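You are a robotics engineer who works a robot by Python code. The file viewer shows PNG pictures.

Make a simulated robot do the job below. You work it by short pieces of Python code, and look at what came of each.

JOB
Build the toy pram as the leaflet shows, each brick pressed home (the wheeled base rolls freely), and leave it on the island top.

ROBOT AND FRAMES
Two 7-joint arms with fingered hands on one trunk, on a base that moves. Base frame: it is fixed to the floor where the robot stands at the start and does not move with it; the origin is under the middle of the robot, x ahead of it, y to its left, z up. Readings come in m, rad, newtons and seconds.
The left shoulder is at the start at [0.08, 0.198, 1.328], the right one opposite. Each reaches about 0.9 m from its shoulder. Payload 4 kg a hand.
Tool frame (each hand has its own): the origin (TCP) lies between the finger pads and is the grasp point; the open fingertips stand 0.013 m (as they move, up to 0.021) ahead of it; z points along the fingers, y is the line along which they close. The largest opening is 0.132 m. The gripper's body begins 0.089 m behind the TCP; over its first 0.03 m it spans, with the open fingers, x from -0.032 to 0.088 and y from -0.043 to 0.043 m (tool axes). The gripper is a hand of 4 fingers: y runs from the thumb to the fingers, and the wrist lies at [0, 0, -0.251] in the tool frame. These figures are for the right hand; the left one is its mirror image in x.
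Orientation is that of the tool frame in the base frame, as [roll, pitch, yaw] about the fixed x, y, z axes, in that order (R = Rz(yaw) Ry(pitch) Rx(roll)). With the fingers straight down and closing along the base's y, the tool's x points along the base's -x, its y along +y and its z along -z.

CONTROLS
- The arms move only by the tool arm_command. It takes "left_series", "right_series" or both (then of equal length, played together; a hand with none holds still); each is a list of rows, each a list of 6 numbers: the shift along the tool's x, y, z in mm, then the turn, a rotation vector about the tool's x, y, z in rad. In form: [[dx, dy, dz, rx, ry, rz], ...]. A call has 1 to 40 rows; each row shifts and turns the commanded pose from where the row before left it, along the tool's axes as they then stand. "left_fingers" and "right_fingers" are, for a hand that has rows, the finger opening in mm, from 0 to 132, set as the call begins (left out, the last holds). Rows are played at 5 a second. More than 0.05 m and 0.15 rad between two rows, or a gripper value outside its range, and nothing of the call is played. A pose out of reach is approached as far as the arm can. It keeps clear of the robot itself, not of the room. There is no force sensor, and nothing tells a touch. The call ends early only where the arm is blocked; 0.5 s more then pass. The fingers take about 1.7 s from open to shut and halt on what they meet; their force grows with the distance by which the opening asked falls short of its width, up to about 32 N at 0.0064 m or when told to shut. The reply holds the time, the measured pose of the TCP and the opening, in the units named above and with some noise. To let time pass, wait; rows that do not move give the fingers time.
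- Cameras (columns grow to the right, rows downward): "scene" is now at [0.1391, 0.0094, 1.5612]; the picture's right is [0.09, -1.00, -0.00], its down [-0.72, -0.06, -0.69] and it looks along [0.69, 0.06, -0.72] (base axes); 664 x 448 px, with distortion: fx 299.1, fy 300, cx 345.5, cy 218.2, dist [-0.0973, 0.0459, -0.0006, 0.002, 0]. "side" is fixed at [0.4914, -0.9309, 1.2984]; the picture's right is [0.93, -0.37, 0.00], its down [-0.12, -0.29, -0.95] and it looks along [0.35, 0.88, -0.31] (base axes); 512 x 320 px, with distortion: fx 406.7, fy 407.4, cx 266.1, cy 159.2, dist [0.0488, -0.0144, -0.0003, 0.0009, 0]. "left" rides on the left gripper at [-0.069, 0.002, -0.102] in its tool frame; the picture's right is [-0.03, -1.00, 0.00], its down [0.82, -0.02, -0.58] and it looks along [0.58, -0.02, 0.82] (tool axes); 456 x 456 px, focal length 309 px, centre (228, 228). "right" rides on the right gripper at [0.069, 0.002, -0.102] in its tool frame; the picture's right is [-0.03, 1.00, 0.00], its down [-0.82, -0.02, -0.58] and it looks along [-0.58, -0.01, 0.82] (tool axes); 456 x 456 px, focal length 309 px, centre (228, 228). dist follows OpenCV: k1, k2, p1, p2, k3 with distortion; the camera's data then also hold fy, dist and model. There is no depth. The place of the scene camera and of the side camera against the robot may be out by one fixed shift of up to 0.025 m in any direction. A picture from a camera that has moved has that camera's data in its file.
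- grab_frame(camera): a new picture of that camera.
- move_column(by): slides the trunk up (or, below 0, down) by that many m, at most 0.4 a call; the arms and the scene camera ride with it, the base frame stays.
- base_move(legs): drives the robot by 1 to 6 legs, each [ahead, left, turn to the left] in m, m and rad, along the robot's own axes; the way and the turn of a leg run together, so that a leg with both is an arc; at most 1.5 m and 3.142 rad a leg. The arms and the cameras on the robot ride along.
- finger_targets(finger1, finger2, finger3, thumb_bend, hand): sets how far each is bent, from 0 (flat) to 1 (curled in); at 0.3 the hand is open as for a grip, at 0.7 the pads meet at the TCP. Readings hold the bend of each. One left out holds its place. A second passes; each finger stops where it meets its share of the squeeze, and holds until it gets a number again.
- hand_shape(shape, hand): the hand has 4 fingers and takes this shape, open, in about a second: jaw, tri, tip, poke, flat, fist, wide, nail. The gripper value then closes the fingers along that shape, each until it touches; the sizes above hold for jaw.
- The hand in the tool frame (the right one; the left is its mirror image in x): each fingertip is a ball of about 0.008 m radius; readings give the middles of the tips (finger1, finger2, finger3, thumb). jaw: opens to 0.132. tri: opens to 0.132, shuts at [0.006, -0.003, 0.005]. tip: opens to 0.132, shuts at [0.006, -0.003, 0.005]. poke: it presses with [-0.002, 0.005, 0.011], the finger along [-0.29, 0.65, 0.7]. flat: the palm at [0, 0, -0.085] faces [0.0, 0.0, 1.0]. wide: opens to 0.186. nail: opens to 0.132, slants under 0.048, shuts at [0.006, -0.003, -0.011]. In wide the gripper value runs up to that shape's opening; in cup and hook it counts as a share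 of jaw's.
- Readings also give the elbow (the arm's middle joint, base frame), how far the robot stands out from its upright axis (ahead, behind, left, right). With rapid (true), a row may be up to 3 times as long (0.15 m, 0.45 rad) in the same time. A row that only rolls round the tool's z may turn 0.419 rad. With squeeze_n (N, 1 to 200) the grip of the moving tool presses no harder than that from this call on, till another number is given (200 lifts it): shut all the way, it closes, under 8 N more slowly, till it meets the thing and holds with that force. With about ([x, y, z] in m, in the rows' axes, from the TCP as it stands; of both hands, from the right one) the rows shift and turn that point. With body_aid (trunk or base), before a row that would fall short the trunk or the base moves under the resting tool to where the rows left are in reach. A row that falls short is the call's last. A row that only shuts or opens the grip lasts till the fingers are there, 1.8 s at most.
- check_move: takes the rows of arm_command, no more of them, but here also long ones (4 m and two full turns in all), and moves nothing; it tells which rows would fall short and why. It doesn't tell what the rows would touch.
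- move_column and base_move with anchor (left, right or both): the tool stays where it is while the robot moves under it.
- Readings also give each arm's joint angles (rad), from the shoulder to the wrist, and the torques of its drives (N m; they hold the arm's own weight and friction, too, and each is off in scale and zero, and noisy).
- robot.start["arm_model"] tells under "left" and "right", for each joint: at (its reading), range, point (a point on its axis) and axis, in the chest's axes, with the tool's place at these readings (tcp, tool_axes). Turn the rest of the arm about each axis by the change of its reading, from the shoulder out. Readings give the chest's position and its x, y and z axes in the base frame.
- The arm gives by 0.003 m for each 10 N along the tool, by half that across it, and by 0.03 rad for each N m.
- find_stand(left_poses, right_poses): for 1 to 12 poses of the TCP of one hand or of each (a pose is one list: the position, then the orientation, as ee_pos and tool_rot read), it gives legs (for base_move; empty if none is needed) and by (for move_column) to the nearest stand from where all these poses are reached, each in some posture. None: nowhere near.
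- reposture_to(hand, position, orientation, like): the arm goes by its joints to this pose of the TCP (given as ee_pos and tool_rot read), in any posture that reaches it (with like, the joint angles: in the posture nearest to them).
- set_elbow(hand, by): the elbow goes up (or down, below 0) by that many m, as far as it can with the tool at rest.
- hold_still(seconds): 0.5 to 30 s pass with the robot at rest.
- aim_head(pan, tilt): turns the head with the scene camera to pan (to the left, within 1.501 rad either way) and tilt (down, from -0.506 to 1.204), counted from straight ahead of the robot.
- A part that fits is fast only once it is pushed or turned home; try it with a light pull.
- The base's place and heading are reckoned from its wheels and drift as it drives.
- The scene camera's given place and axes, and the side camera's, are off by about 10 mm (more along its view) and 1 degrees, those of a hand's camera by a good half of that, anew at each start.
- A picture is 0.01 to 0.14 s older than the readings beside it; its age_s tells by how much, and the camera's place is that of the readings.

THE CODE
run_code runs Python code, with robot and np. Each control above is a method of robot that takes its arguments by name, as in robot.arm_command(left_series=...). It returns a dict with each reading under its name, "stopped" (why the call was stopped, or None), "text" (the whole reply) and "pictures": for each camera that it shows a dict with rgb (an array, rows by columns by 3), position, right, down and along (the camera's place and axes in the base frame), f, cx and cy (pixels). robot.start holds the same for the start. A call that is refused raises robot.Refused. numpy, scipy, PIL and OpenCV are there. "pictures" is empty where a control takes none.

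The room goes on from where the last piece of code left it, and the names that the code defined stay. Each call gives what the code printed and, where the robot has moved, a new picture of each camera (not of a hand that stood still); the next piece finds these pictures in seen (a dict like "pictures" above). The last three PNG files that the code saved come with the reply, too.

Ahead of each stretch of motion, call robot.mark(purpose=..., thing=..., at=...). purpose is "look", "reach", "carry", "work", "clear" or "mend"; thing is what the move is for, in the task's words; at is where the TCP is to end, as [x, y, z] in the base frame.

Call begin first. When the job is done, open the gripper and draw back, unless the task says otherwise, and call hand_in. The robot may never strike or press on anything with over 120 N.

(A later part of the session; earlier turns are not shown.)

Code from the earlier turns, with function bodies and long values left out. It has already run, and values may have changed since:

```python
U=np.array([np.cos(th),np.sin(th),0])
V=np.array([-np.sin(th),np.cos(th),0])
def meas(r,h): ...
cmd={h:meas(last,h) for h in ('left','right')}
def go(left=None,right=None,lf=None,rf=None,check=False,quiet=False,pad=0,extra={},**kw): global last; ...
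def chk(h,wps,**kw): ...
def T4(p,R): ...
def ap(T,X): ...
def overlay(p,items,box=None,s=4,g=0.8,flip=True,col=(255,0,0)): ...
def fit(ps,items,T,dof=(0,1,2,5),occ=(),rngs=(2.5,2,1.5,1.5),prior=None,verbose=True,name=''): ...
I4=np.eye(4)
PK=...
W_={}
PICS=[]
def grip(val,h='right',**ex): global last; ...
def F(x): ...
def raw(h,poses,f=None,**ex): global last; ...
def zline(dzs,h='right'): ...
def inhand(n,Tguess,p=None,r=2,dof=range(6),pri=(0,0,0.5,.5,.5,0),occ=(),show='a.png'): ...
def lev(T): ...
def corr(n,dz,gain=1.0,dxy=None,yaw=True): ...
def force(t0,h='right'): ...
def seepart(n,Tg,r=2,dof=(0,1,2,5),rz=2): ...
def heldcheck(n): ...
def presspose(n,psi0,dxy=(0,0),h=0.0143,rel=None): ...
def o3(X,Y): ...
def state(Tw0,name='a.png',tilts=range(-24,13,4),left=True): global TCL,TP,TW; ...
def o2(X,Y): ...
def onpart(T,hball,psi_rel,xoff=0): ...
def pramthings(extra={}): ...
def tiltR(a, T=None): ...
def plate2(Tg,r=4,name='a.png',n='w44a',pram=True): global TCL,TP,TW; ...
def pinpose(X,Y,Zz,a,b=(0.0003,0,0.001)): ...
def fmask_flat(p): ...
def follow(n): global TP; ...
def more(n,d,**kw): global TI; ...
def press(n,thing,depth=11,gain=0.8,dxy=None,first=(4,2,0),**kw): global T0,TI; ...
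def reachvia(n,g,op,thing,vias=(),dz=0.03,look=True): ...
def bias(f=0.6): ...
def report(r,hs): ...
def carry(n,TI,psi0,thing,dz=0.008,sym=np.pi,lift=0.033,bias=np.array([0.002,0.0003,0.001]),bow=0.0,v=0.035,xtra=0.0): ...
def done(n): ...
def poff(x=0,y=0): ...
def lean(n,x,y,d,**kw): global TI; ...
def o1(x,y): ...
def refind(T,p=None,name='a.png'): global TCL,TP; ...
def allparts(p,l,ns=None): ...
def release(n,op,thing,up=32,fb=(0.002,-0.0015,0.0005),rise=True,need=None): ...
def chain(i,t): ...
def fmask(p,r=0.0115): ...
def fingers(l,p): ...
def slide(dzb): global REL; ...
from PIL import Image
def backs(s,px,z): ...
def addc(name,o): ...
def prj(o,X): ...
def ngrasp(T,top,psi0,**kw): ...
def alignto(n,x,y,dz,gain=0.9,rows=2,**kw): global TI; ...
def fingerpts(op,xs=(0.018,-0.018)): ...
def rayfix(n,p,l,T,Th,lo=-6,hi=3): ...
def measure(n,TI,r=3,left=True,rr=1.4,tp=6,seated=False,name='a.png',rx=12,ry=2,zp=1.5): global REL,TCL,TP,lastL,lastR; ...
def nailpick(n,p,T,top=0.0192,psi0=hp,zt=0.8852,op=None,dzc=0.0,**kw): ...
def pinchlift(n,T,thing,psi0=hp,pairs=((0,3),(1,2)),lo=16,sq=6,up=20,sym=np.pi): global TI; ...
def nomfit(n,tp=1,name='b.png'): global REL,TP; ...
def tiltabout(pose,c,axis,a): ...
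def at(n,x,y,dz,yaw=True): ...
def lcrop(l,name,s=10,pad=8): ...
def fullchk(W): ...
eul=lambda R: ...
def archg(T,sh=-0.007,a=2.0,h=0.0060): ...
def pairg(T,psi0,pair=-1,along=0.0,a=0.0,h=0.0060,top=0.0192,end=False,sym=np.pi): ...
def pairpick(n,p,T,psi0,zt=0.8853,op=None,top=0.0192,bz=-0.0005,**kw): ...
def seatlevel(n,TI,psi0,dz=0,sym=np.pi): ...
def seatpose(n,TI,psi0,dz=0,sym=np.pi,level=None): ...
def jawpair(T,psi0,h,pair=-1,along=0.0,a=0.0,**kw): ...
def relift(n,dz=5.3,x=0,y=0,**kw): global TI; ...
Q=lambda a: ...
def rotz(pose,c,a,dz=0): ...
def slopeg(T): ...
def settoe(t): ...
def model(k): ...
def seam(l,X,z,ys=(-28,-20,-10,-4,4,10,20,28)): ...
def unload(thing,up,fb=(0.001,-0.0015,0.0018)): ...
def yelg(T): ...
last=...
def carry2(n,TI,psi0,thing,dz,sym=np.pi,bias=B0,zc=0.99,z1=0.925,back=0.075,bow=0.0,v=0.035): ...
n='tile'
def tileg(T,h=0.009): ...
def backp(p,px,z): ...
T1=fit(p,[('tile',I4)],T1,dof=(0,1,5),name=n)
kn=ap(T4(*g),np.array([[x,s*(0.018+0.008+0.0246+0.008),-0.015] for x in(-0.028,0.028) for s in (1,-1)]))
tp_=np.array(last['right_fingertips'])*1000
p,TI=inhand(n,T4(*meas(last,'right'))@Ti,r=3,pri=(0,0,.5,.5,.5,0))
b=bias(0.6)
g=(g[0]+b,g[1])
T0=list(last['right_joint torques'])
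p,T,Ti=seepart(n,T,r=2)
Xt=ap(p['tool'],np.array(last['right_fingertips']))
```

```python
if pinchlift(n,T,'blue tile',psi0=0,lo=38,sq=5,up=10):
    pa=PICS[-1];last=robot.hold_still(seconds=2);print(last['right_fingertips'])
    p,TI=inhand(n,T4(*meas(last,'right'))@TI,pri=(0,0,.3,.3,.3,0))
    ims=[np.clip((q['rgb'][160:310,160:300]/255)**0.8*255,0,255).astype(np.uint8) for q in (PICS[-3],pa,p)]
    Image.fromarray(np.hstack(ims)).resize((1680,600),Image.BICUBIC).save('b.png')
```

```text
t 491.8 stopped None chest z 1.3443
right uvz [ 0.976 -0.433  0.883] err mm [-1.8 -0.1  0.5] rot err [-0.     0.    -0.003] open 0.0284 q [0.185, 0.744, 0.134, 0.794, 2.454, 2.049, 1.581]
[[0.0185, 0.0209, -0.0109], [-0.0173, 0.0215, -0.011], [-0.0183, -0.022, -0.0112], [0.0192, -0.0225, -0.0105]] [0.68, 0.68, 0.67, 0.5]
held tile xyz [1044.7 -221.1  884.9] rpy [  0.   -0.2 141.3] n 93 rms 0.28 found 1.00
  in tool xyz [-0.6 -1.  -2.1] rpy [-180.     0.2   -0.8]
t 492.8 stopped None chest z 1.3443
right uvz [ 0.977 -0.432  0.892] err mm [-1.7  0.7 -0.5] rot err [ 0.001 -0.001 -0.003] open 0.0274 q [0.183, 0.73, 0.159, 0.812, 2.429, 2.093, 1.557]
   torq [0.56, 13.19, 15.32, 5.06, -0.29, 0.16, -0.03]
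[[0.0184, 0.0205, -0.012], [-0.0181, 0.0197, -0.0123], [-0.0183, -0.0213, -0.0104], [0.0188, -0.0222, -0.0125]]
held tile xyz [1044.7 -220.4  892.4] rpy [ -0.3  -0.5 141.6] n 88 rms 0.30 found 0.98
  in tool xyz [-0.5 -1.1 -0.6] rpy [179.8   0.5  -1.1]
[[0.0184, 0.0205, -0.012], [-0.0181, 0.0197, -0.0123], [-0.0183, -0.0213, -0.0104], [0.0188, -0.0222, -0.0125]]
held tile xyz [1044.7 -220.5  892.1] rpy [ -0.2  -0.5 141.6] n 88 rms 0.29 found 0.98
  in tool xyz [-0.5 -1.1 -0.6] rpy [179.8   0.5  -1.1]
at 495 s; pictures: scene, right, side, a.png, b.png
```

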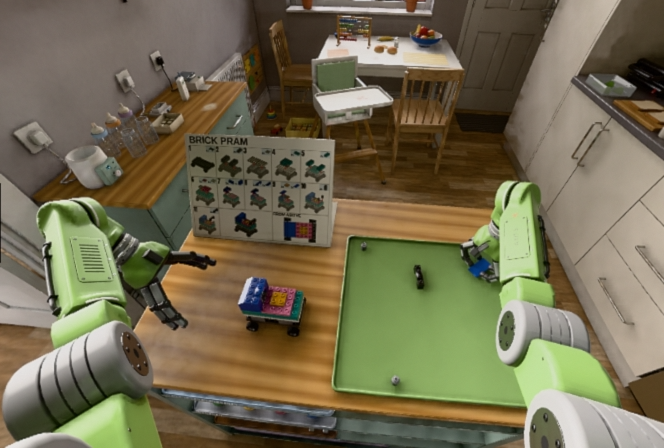

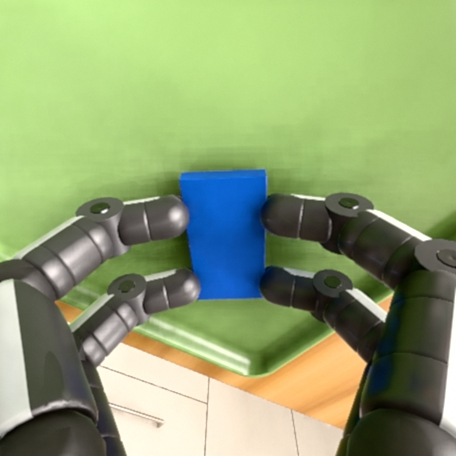

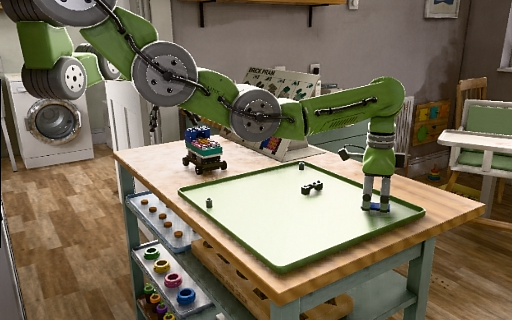

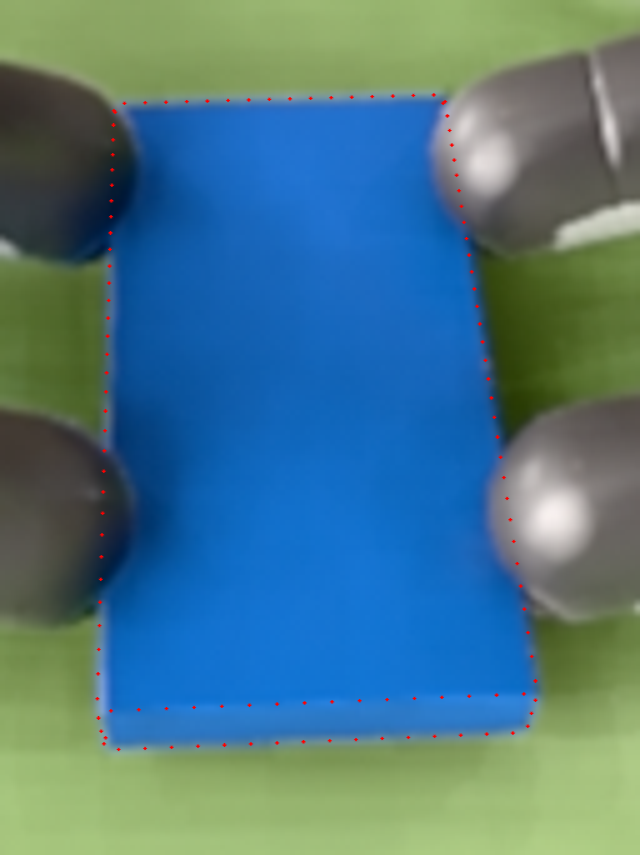

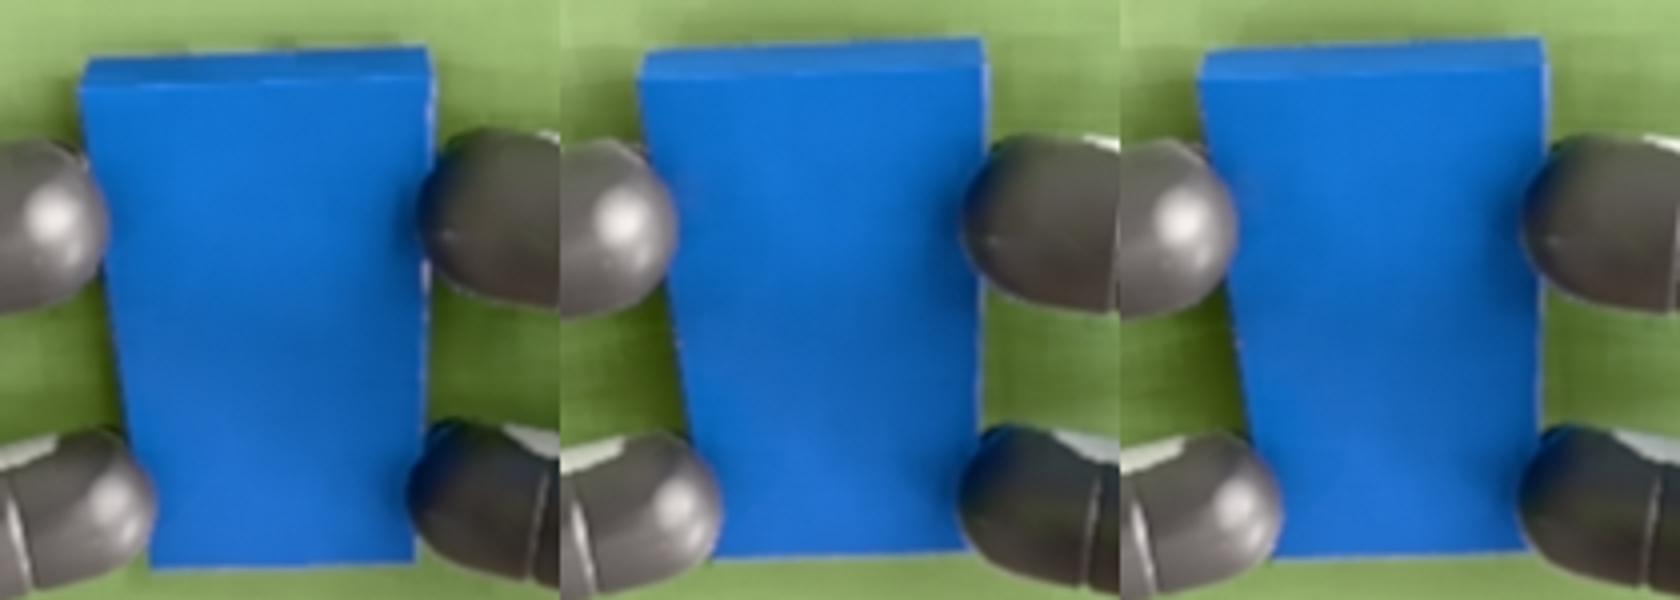

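```python
if carry2(n,TI,0,'blue tile',0.009,np.pi,bias=poff(0,-1)+[0,0,0.001],zc=1.016,z1=0.925,back=0.11,bow=0.03,v=0.03):
    print(last['right_fingertips']);TI=measure(n,TI,tp=1,rx=6,zp=2)
```

```text
(23, 'every row is in reach') finger clear (9.8, 'slope') part clear 7.1
t 500.6 stopped None chest z 1.3538
right uvz [0.797 0.117 1.002] err mm [ 0.9  0.1 -2. ] rot err [-0.004  0.    -0.001] open 0.0257 q [-0.864, 0.771, 0.283, 0.878, 2.15, 2.503, 1.464]
[[0.0181, 0.0192, -0.0123], [-0.0181, 0.0197, -0.0123], [-0.0174, -0.0199, -0.0109], [0.0188, -0.0222, -0.0125]]
R only: dXYZ [1.19 1.21 6.11] rot [-0.44 -0.13  0.4 ]
   joint n [1259, 77, 858, 106] found [0.92, 0.97, 0.95, 0.86] rms 0.29
JOINT: dXYZ [1.24 1.09 6.34] rot [-0.42 -0.33  0.38] | in tool xyz [-0.8 -1.2  0.5] rpy [-179.9    0.4   -1.5] | pram xyz [761.2 249.1 912. ] rpy [  0.    0.  -78.7]
at 501 s; pictures: scene, right, side, a.png
```

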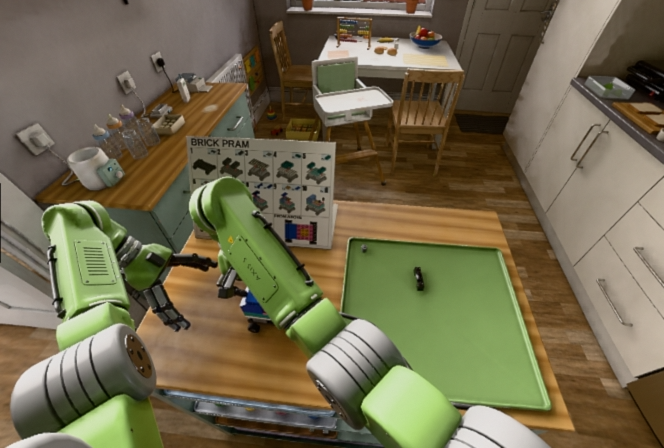

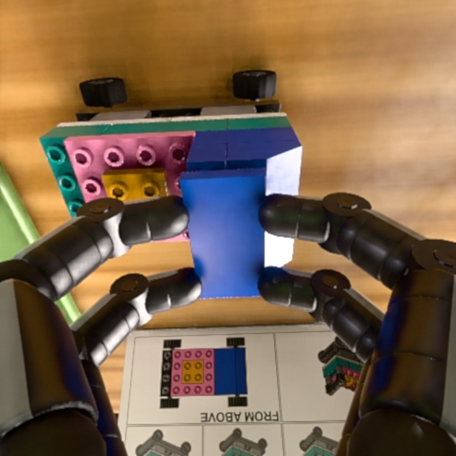

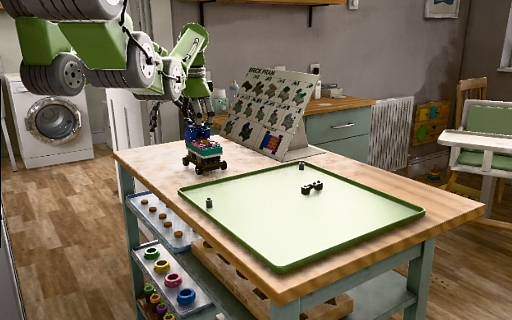

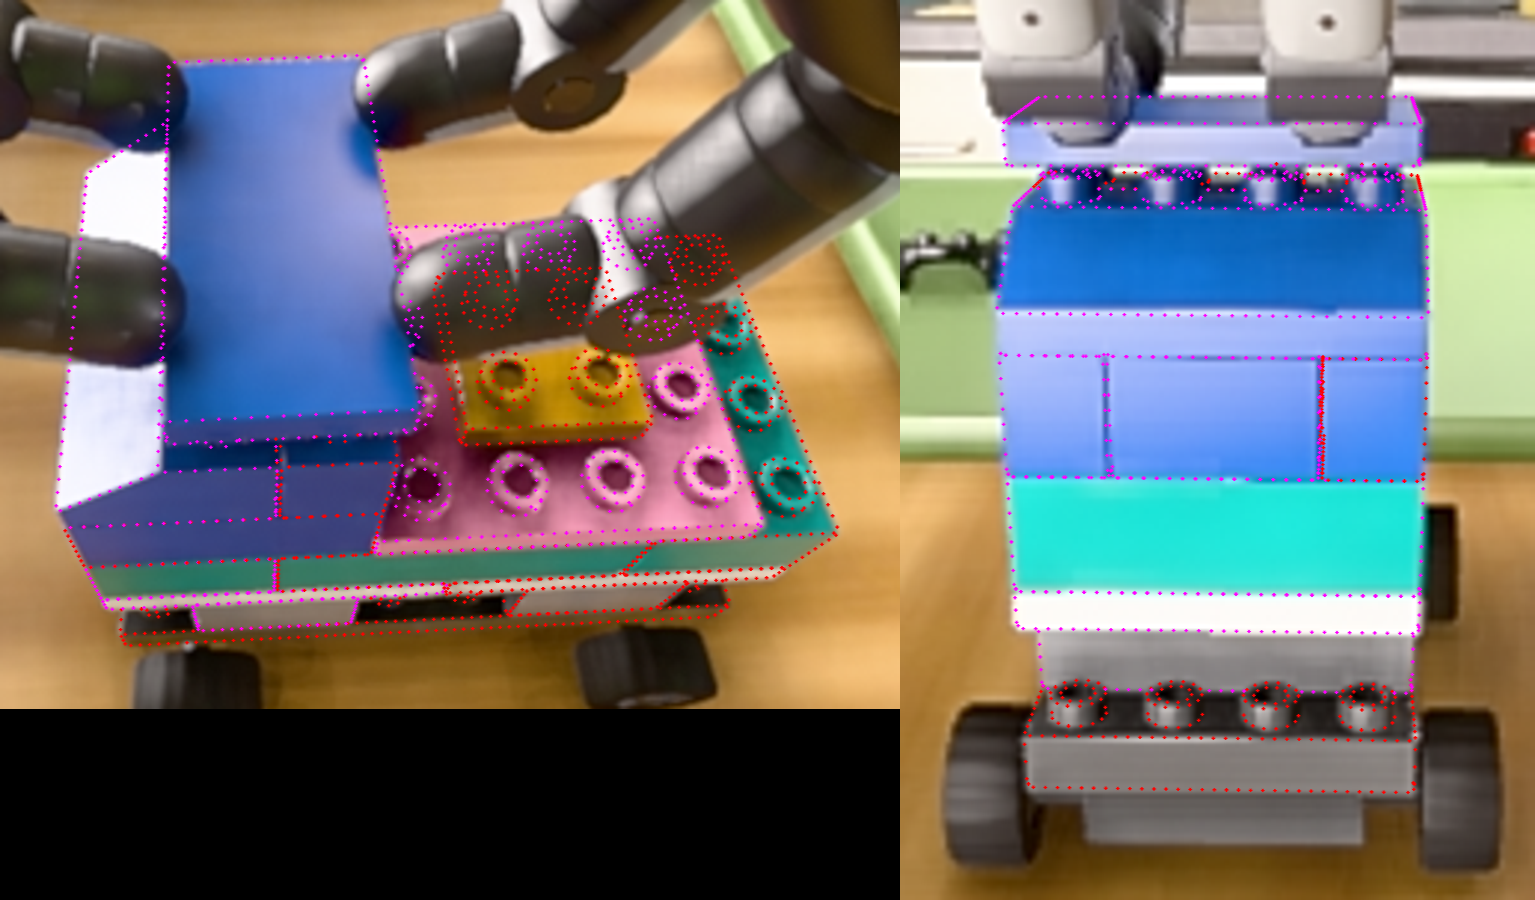

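```python
raw('right',[at(n,0.5,0.5,6.1),at(n,0,0.2,5.9)]);print(last['right_fingertips']);TI=measure(n,TI,tp=1,rx=3,zp=2)
```

```text
t 501.1 stopped None chest z 1.3538
right uvz [0.796 0.119 1.002] err mm [ 0.1  0.4 -1.2] rot err [-0.006 -0.001 -0.002] open 0.0257 q [-0.867, 0.771, 0.281, 0.878, 2.149, 2.506, 1.475]
   torq [0.51, 13.3, 15.68, 5.01, -0.33, 0.36, -0.01]
[[0.0181, 0.0192, -0.0123], [-0.0181, 0.0197, -0.0123], [-0.0174, -0.0199, -0.0109], [0.0188, -0.0222, -0.0125]]
R only: dXYZ [1.02 0.19 5.67] rot [-0.25 -0.49  0.11]
   joint n [1233, 77, 853, 98] found [0.91, 0.99, 0.94, 0.91] rms 0.27
JOINT: dXYZ [ 1.01 -0.    5.97] rot [-0.3  -0.89  0.12] | in tool xyz [-0.9 -1.3  0.7] rpy [-179.5    0.3   -1.6] | pram xyz [760.5 250.3 912.7] rpy [  0.    0.  -78.8]
at 501 s; pictures: scene, side, a.png
```

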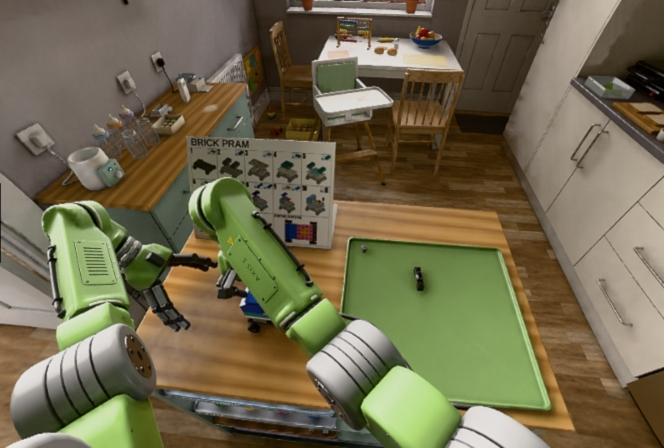

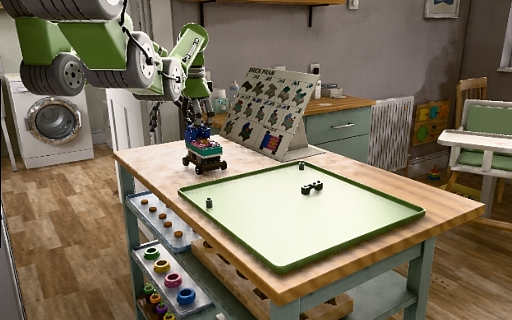

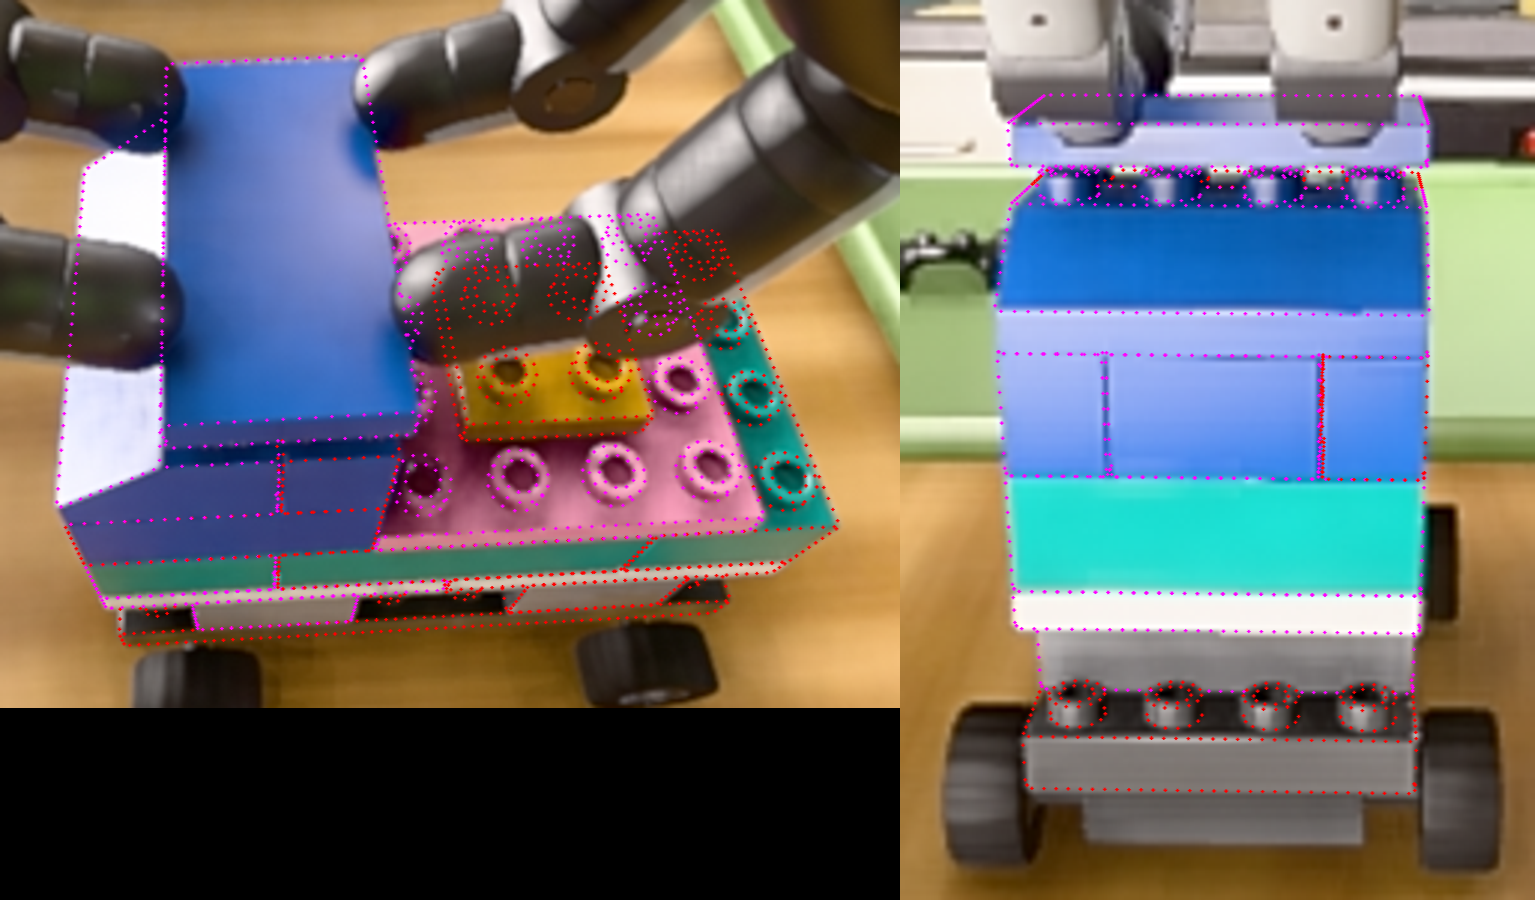

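```python
import inspect
TI=measure(n,TI,rx=3,tp=2)
print(last['right_fingertips'], last['right_opening'] if 'right_opening' in last else [k for k in last.keys()])
print(meas(last,'right')[0]-cmd['right'][0])
```

```text
R only: dXYZ [1.06 0.2  5.63] rot [-0.24 -0.87  0.08]
   joint n [1233, 77, 853, 96] found [0.91, 0.99, 0.94, 0.93] rms 0.26
JOINT: dXYZ [ 1.01 -0.    6.  ] rot [-0.26 -0.96  0.11] | in tool xyz [-0.9 -1.3  0.7] rpy [-179.4    0.3   -1.6] | pram xyz [760.5 250.3 912.6] rpy [  0.    0.  -78.8]
[[0.0181, 0.0192, -0.0123], [-0.0181, 0.0197, -0.0123], [-0.0174, -0.0199, -0.0109], [0.0188, -0.0222, -0.0125]] 0.0257
[ 0.     0.    -0.001]
at 501 s; pictures: a.png
```

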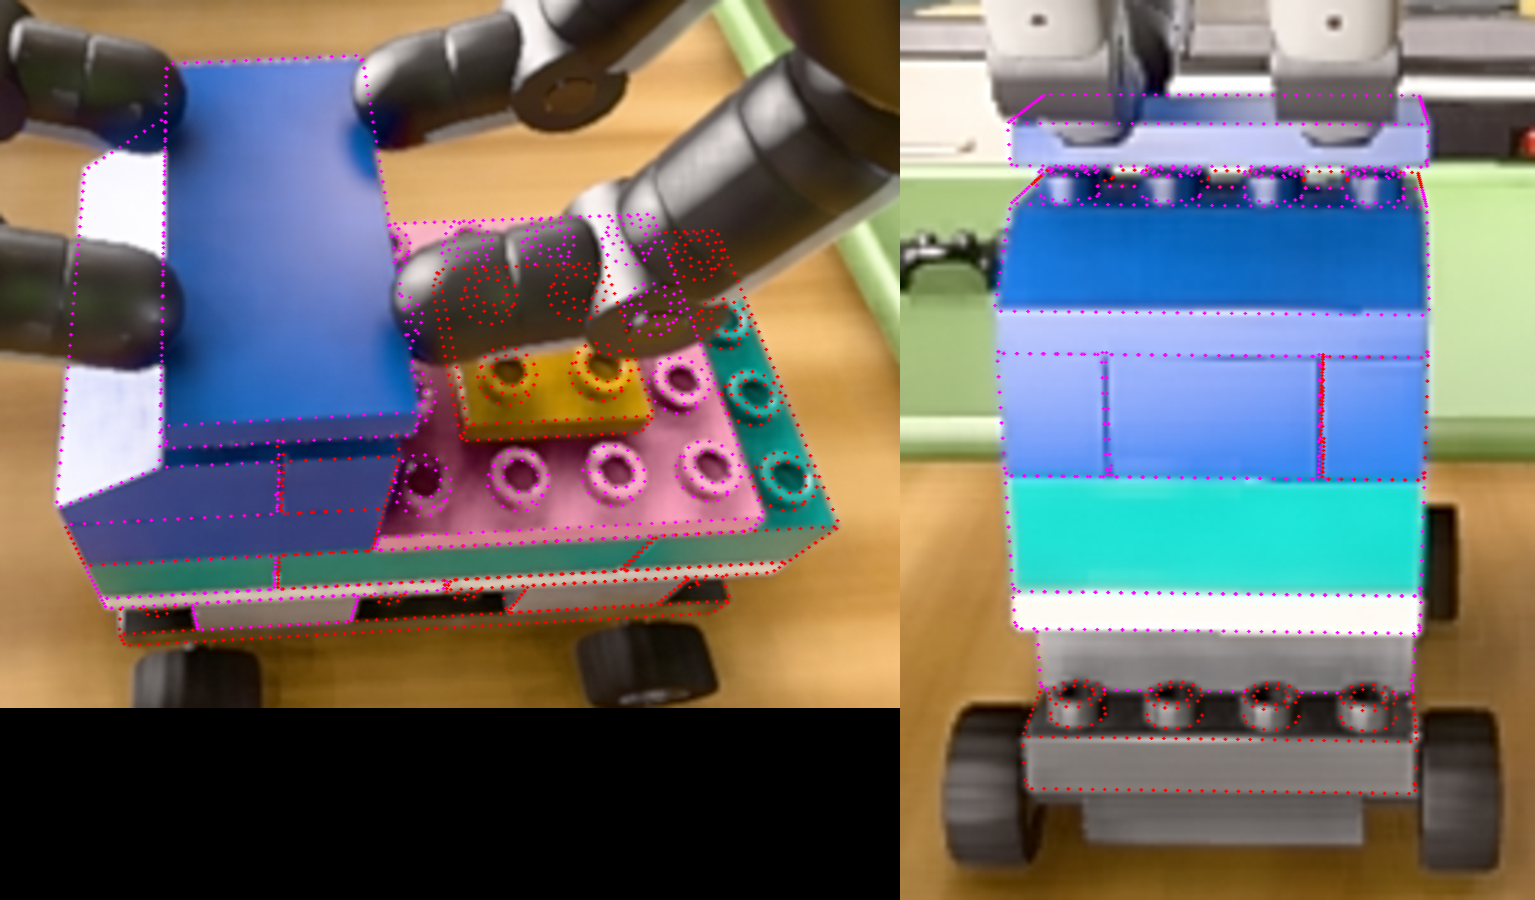

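```python
robot.mark(purpose='carry',thing='blue 2x4 tile',at=F(at(n,0,0,4.8)[0]))
alignto(n,0,0,5.0,gain=0.9,rows=2,tp=2)
print(meas(last,'right')[0]-cmd['right'][0])
```

```text
t 501.8 stopped None chest z 1.3538
right uvz [0.795 0.12  1.001] err mm [-0.1  0.3 -1.4] rot err [-0.006 -0.001 -0.   ] open 0.0257 q [-0.869, 0.775, 0.276, 0.876, 2.154, 2.499, 1.482]
   torq [0.75, 12.68, 16.74, 5.51, -0.35, 0.28, -0.1]
[[0.0181, 0.0192, -0.0123], [-0.0181, 0.0197, -0.0123], [-0.0174, -0.0199, -0.0109], [0.0188, -0.0222, -0.0125]]
R only: dXYZ [0.07 0.02 4.78] rot [-0.2  -0.93 -0.09]
   joint n [1207, 77, 814, 94] found [0.91, 1.0, 0.95, 0.96] rms 0.27
JOINT: dXYZ [ 0.04 -0.18  5.03] rot [-0.25 -0.96  0.01] | in tool xyz [-0.9 -1.3  0.8] rpy [-179.4    0.2   -1.7] | pram xyz [760.6 250.2 912.3] rpy [  0.    0.  -78.6]
[-0.     0.    -0.001]
at 502 s; pictures: scene, side, a.png
```

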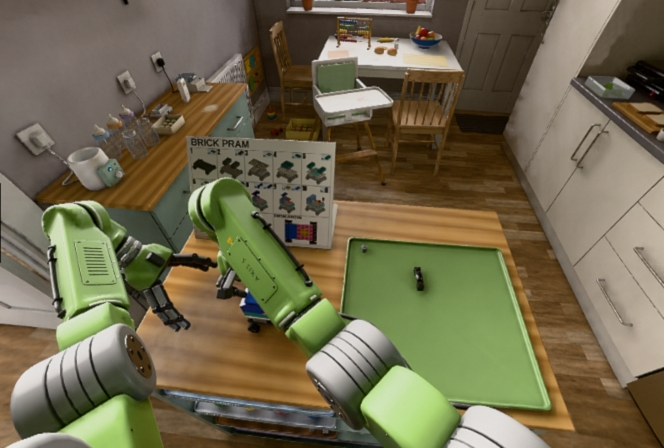

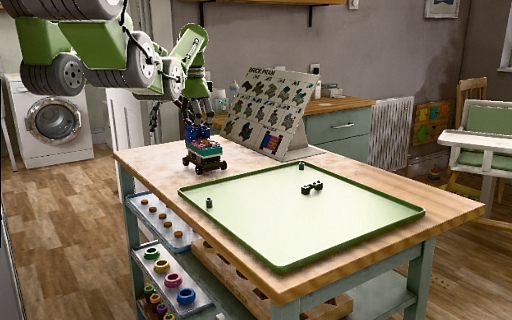

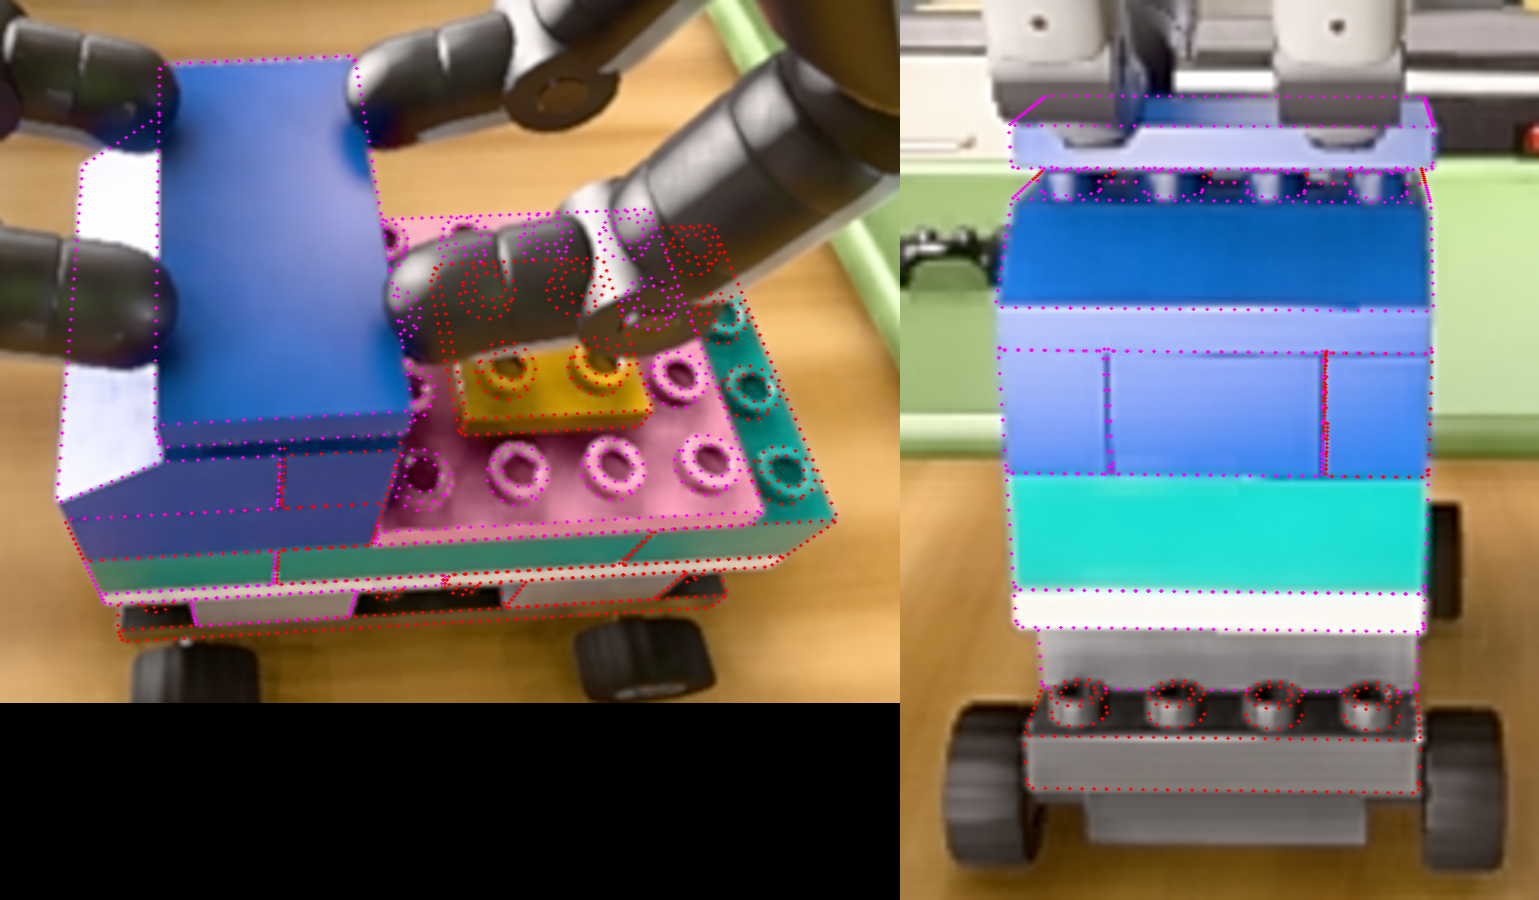

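```python
robot.mark(purpose='work',thing='blue 2x4 tile',at=F(corr(n,0)[0]));T0=list(last['right_joint torques'])
raw('right',zline([-1.5,-3.2,-5.0]));print('F',force(T0),last['right_fingertips']);follow(n);TI=measure(n,TI,rx=2,r=1,name='b.png',tp=2,rr=2.1,zp=3)
```

```text
t 502.8 stopped None chest z 1.3531
right uvz [0.796 0.121 0.998] err mm [0.4 1.9 0.7] rot err [-0.005 -0.004 -0.   ] open 0.0261 q [-0.869, 0.782, 0.262, 0.878, 2.169, 2.478, 1.497]
   torq [1.23, 10.45, 12.72, 3.99, -0.27, 0.42, -0.17]
F 5.623327354564551 [[0.0181, 0.0192, -0.0123], [-0.0181, 0.0197, -0.0123], [-0.0174, -0.0199, -0.0109], [0.0188, -0.0222, -0.0125]]
R only: dXYZ [0.25 0.46 2.6 ] rot [-0.03 -0.9  -0.19]
   joint n [1202, 76, 762, 96] found [0.91, 1.0, 0.95, 0.98] rms 0.26
JOINT: dXYZ [0.2  0.18 2.95] rot [-0.2  -0.76 -0.07] | in tool xyz [-0.8 -1.1  0.4] rpy [-179.6    0.4   -1.7] | pram xyz [760.6 252.  911.9] rpy [  0.    0.  -78.6]
at 503 s; pictures: scene, side, b.png
```

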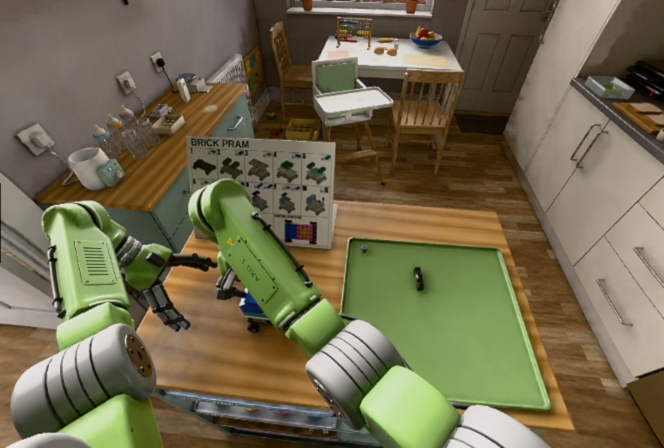

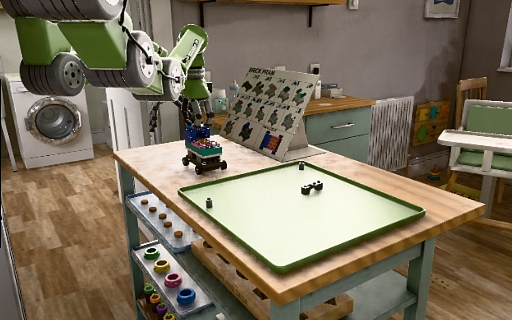

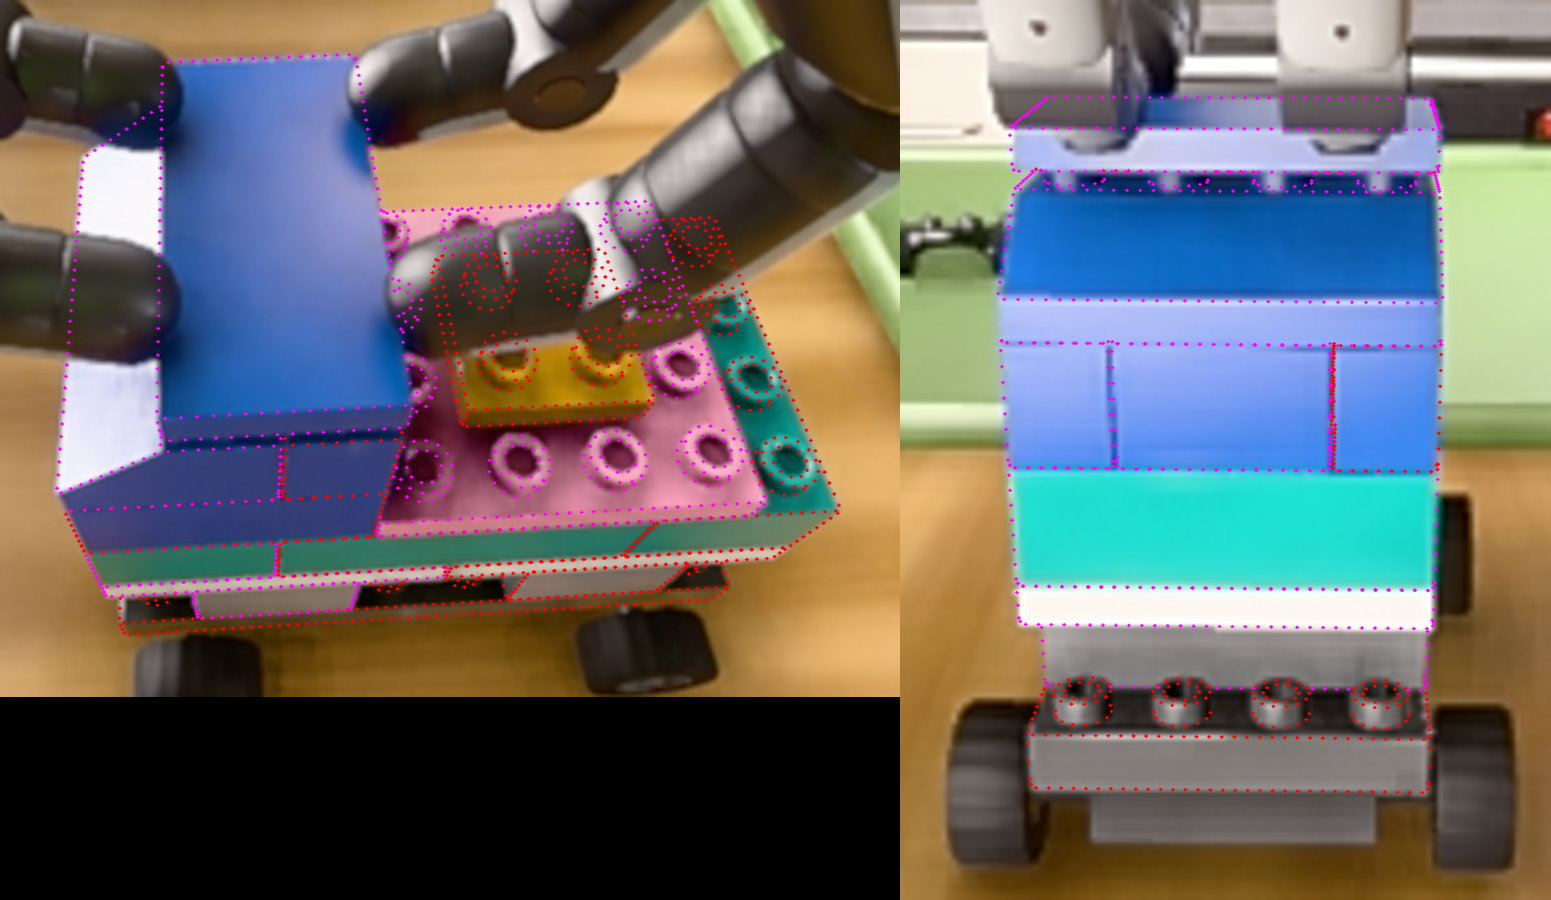

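```python
more(n,10,zp=3)
```

```text
t 504.1 stopped None chest z 1.3532
right uvz [0.797 0.122 0.996] err mm [0.6 3.1 8.6] rot err [ 0.004 -0.009 -0.001] open 0.0276 q [-0.869, 0.792, 0.241, 0.88, 2.194, 2.447, 1.522]
   torq [1.61, 5.22, 5.45, 1.11, -0.73, -0.11, -0.16]
F 16.851612843359156 [[0.0183, 0.0194, -0.0134], [-0.0181, 0.0197, -0.0123], [-0.0181, -0.0199, -0.0129], [0.0189, -0.0214, -0.0134]]
R only: dXYZ [0.27 0.47 1.86] rot [ 0.15 -1.87 -0.16]
   joint n [1203, 76, 733, 96] found [0.91, 0.99, 0.97, 0.95] rms 0.28
JOINT: dXYZ [0.29 0.22 2.16] rot [-0.05 -1.76 -0.15] | in tool xyz [-0.9 -1.  -0.8] rpy [-178.1    0.6   -1.6] | pram xyz [760.8 253.4 911.8] rpy [  0.    0.  -78.6]
at 504 s; pictures: scene, side, b.png
```

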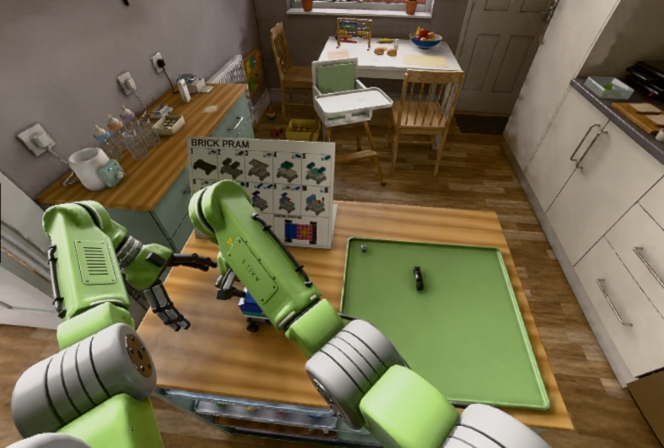

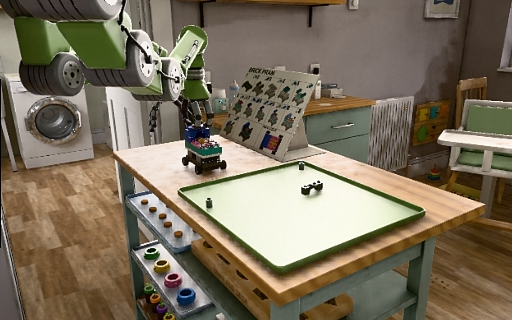

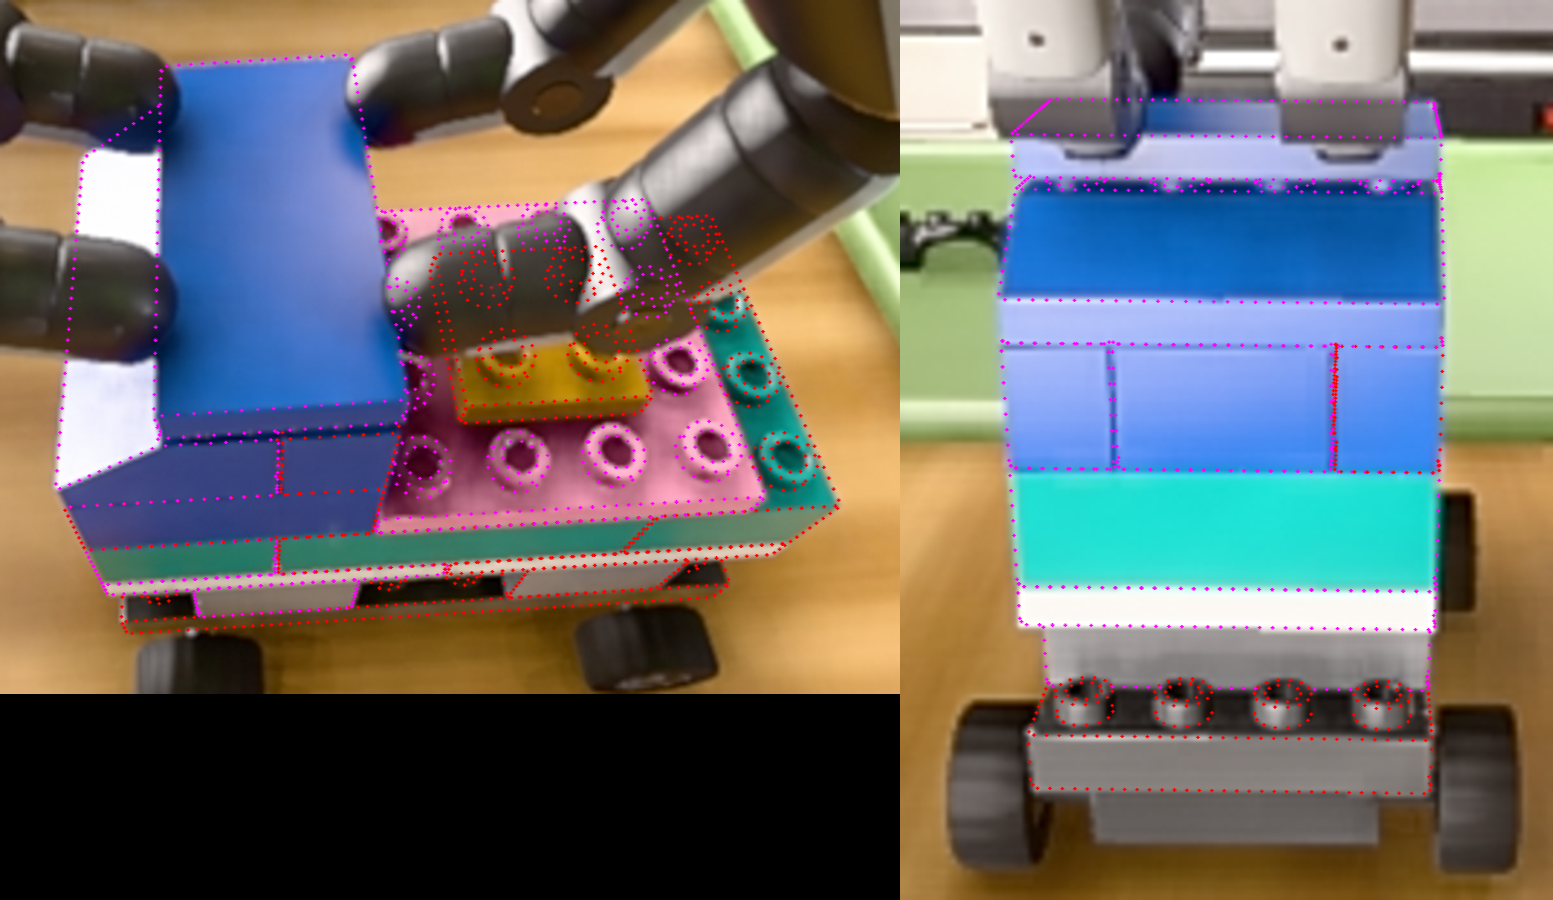

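```python
more(n,7,zp=3)
```

```text
t 505.2 stopped None chest z 1.3533
right uvz [0.797 0.123 0.994] err mm [ 0.6  3.8 13.5] rot err [ 0.01  -0.007 -0.   ] open 0.0285 q [-0.869, 0.794, 0.229, 0.881, 2.21, 2.426, 1.536]
   torq [1.79, 3.28, 2.19, -0.06, -0.64, -0.06, -0.19]
F 21.44417999331977 [[0.0176, 0.0185, -0.0136], [-0.0177, 0.0198, -0.0133], [-0.0177, -0.0213, -0.0128], [0.0189, -0.0214, -0.0134]]
R only: dXYZ [ 0.44  0.49 -0.62] rot [ 0.02 -1.3  -0.16]
   joint n [1212, 78, 688, 65] found [0.89, 0.85, 0.96, 0.83] rms 0.26
JOINT: dXYZ [ 0.4   0.22 -0.24] rot [-0.03 -1.28 -0.09] | in tool xyz [-0.8 -1.4 -1.4] rpy [-178.2    0.6   -1.6] | pram xyz [760.8 253.8 912.6] rpy [  0.    0.  -78.6]
at 505 s; pictures: scene, right, side, b.png
```

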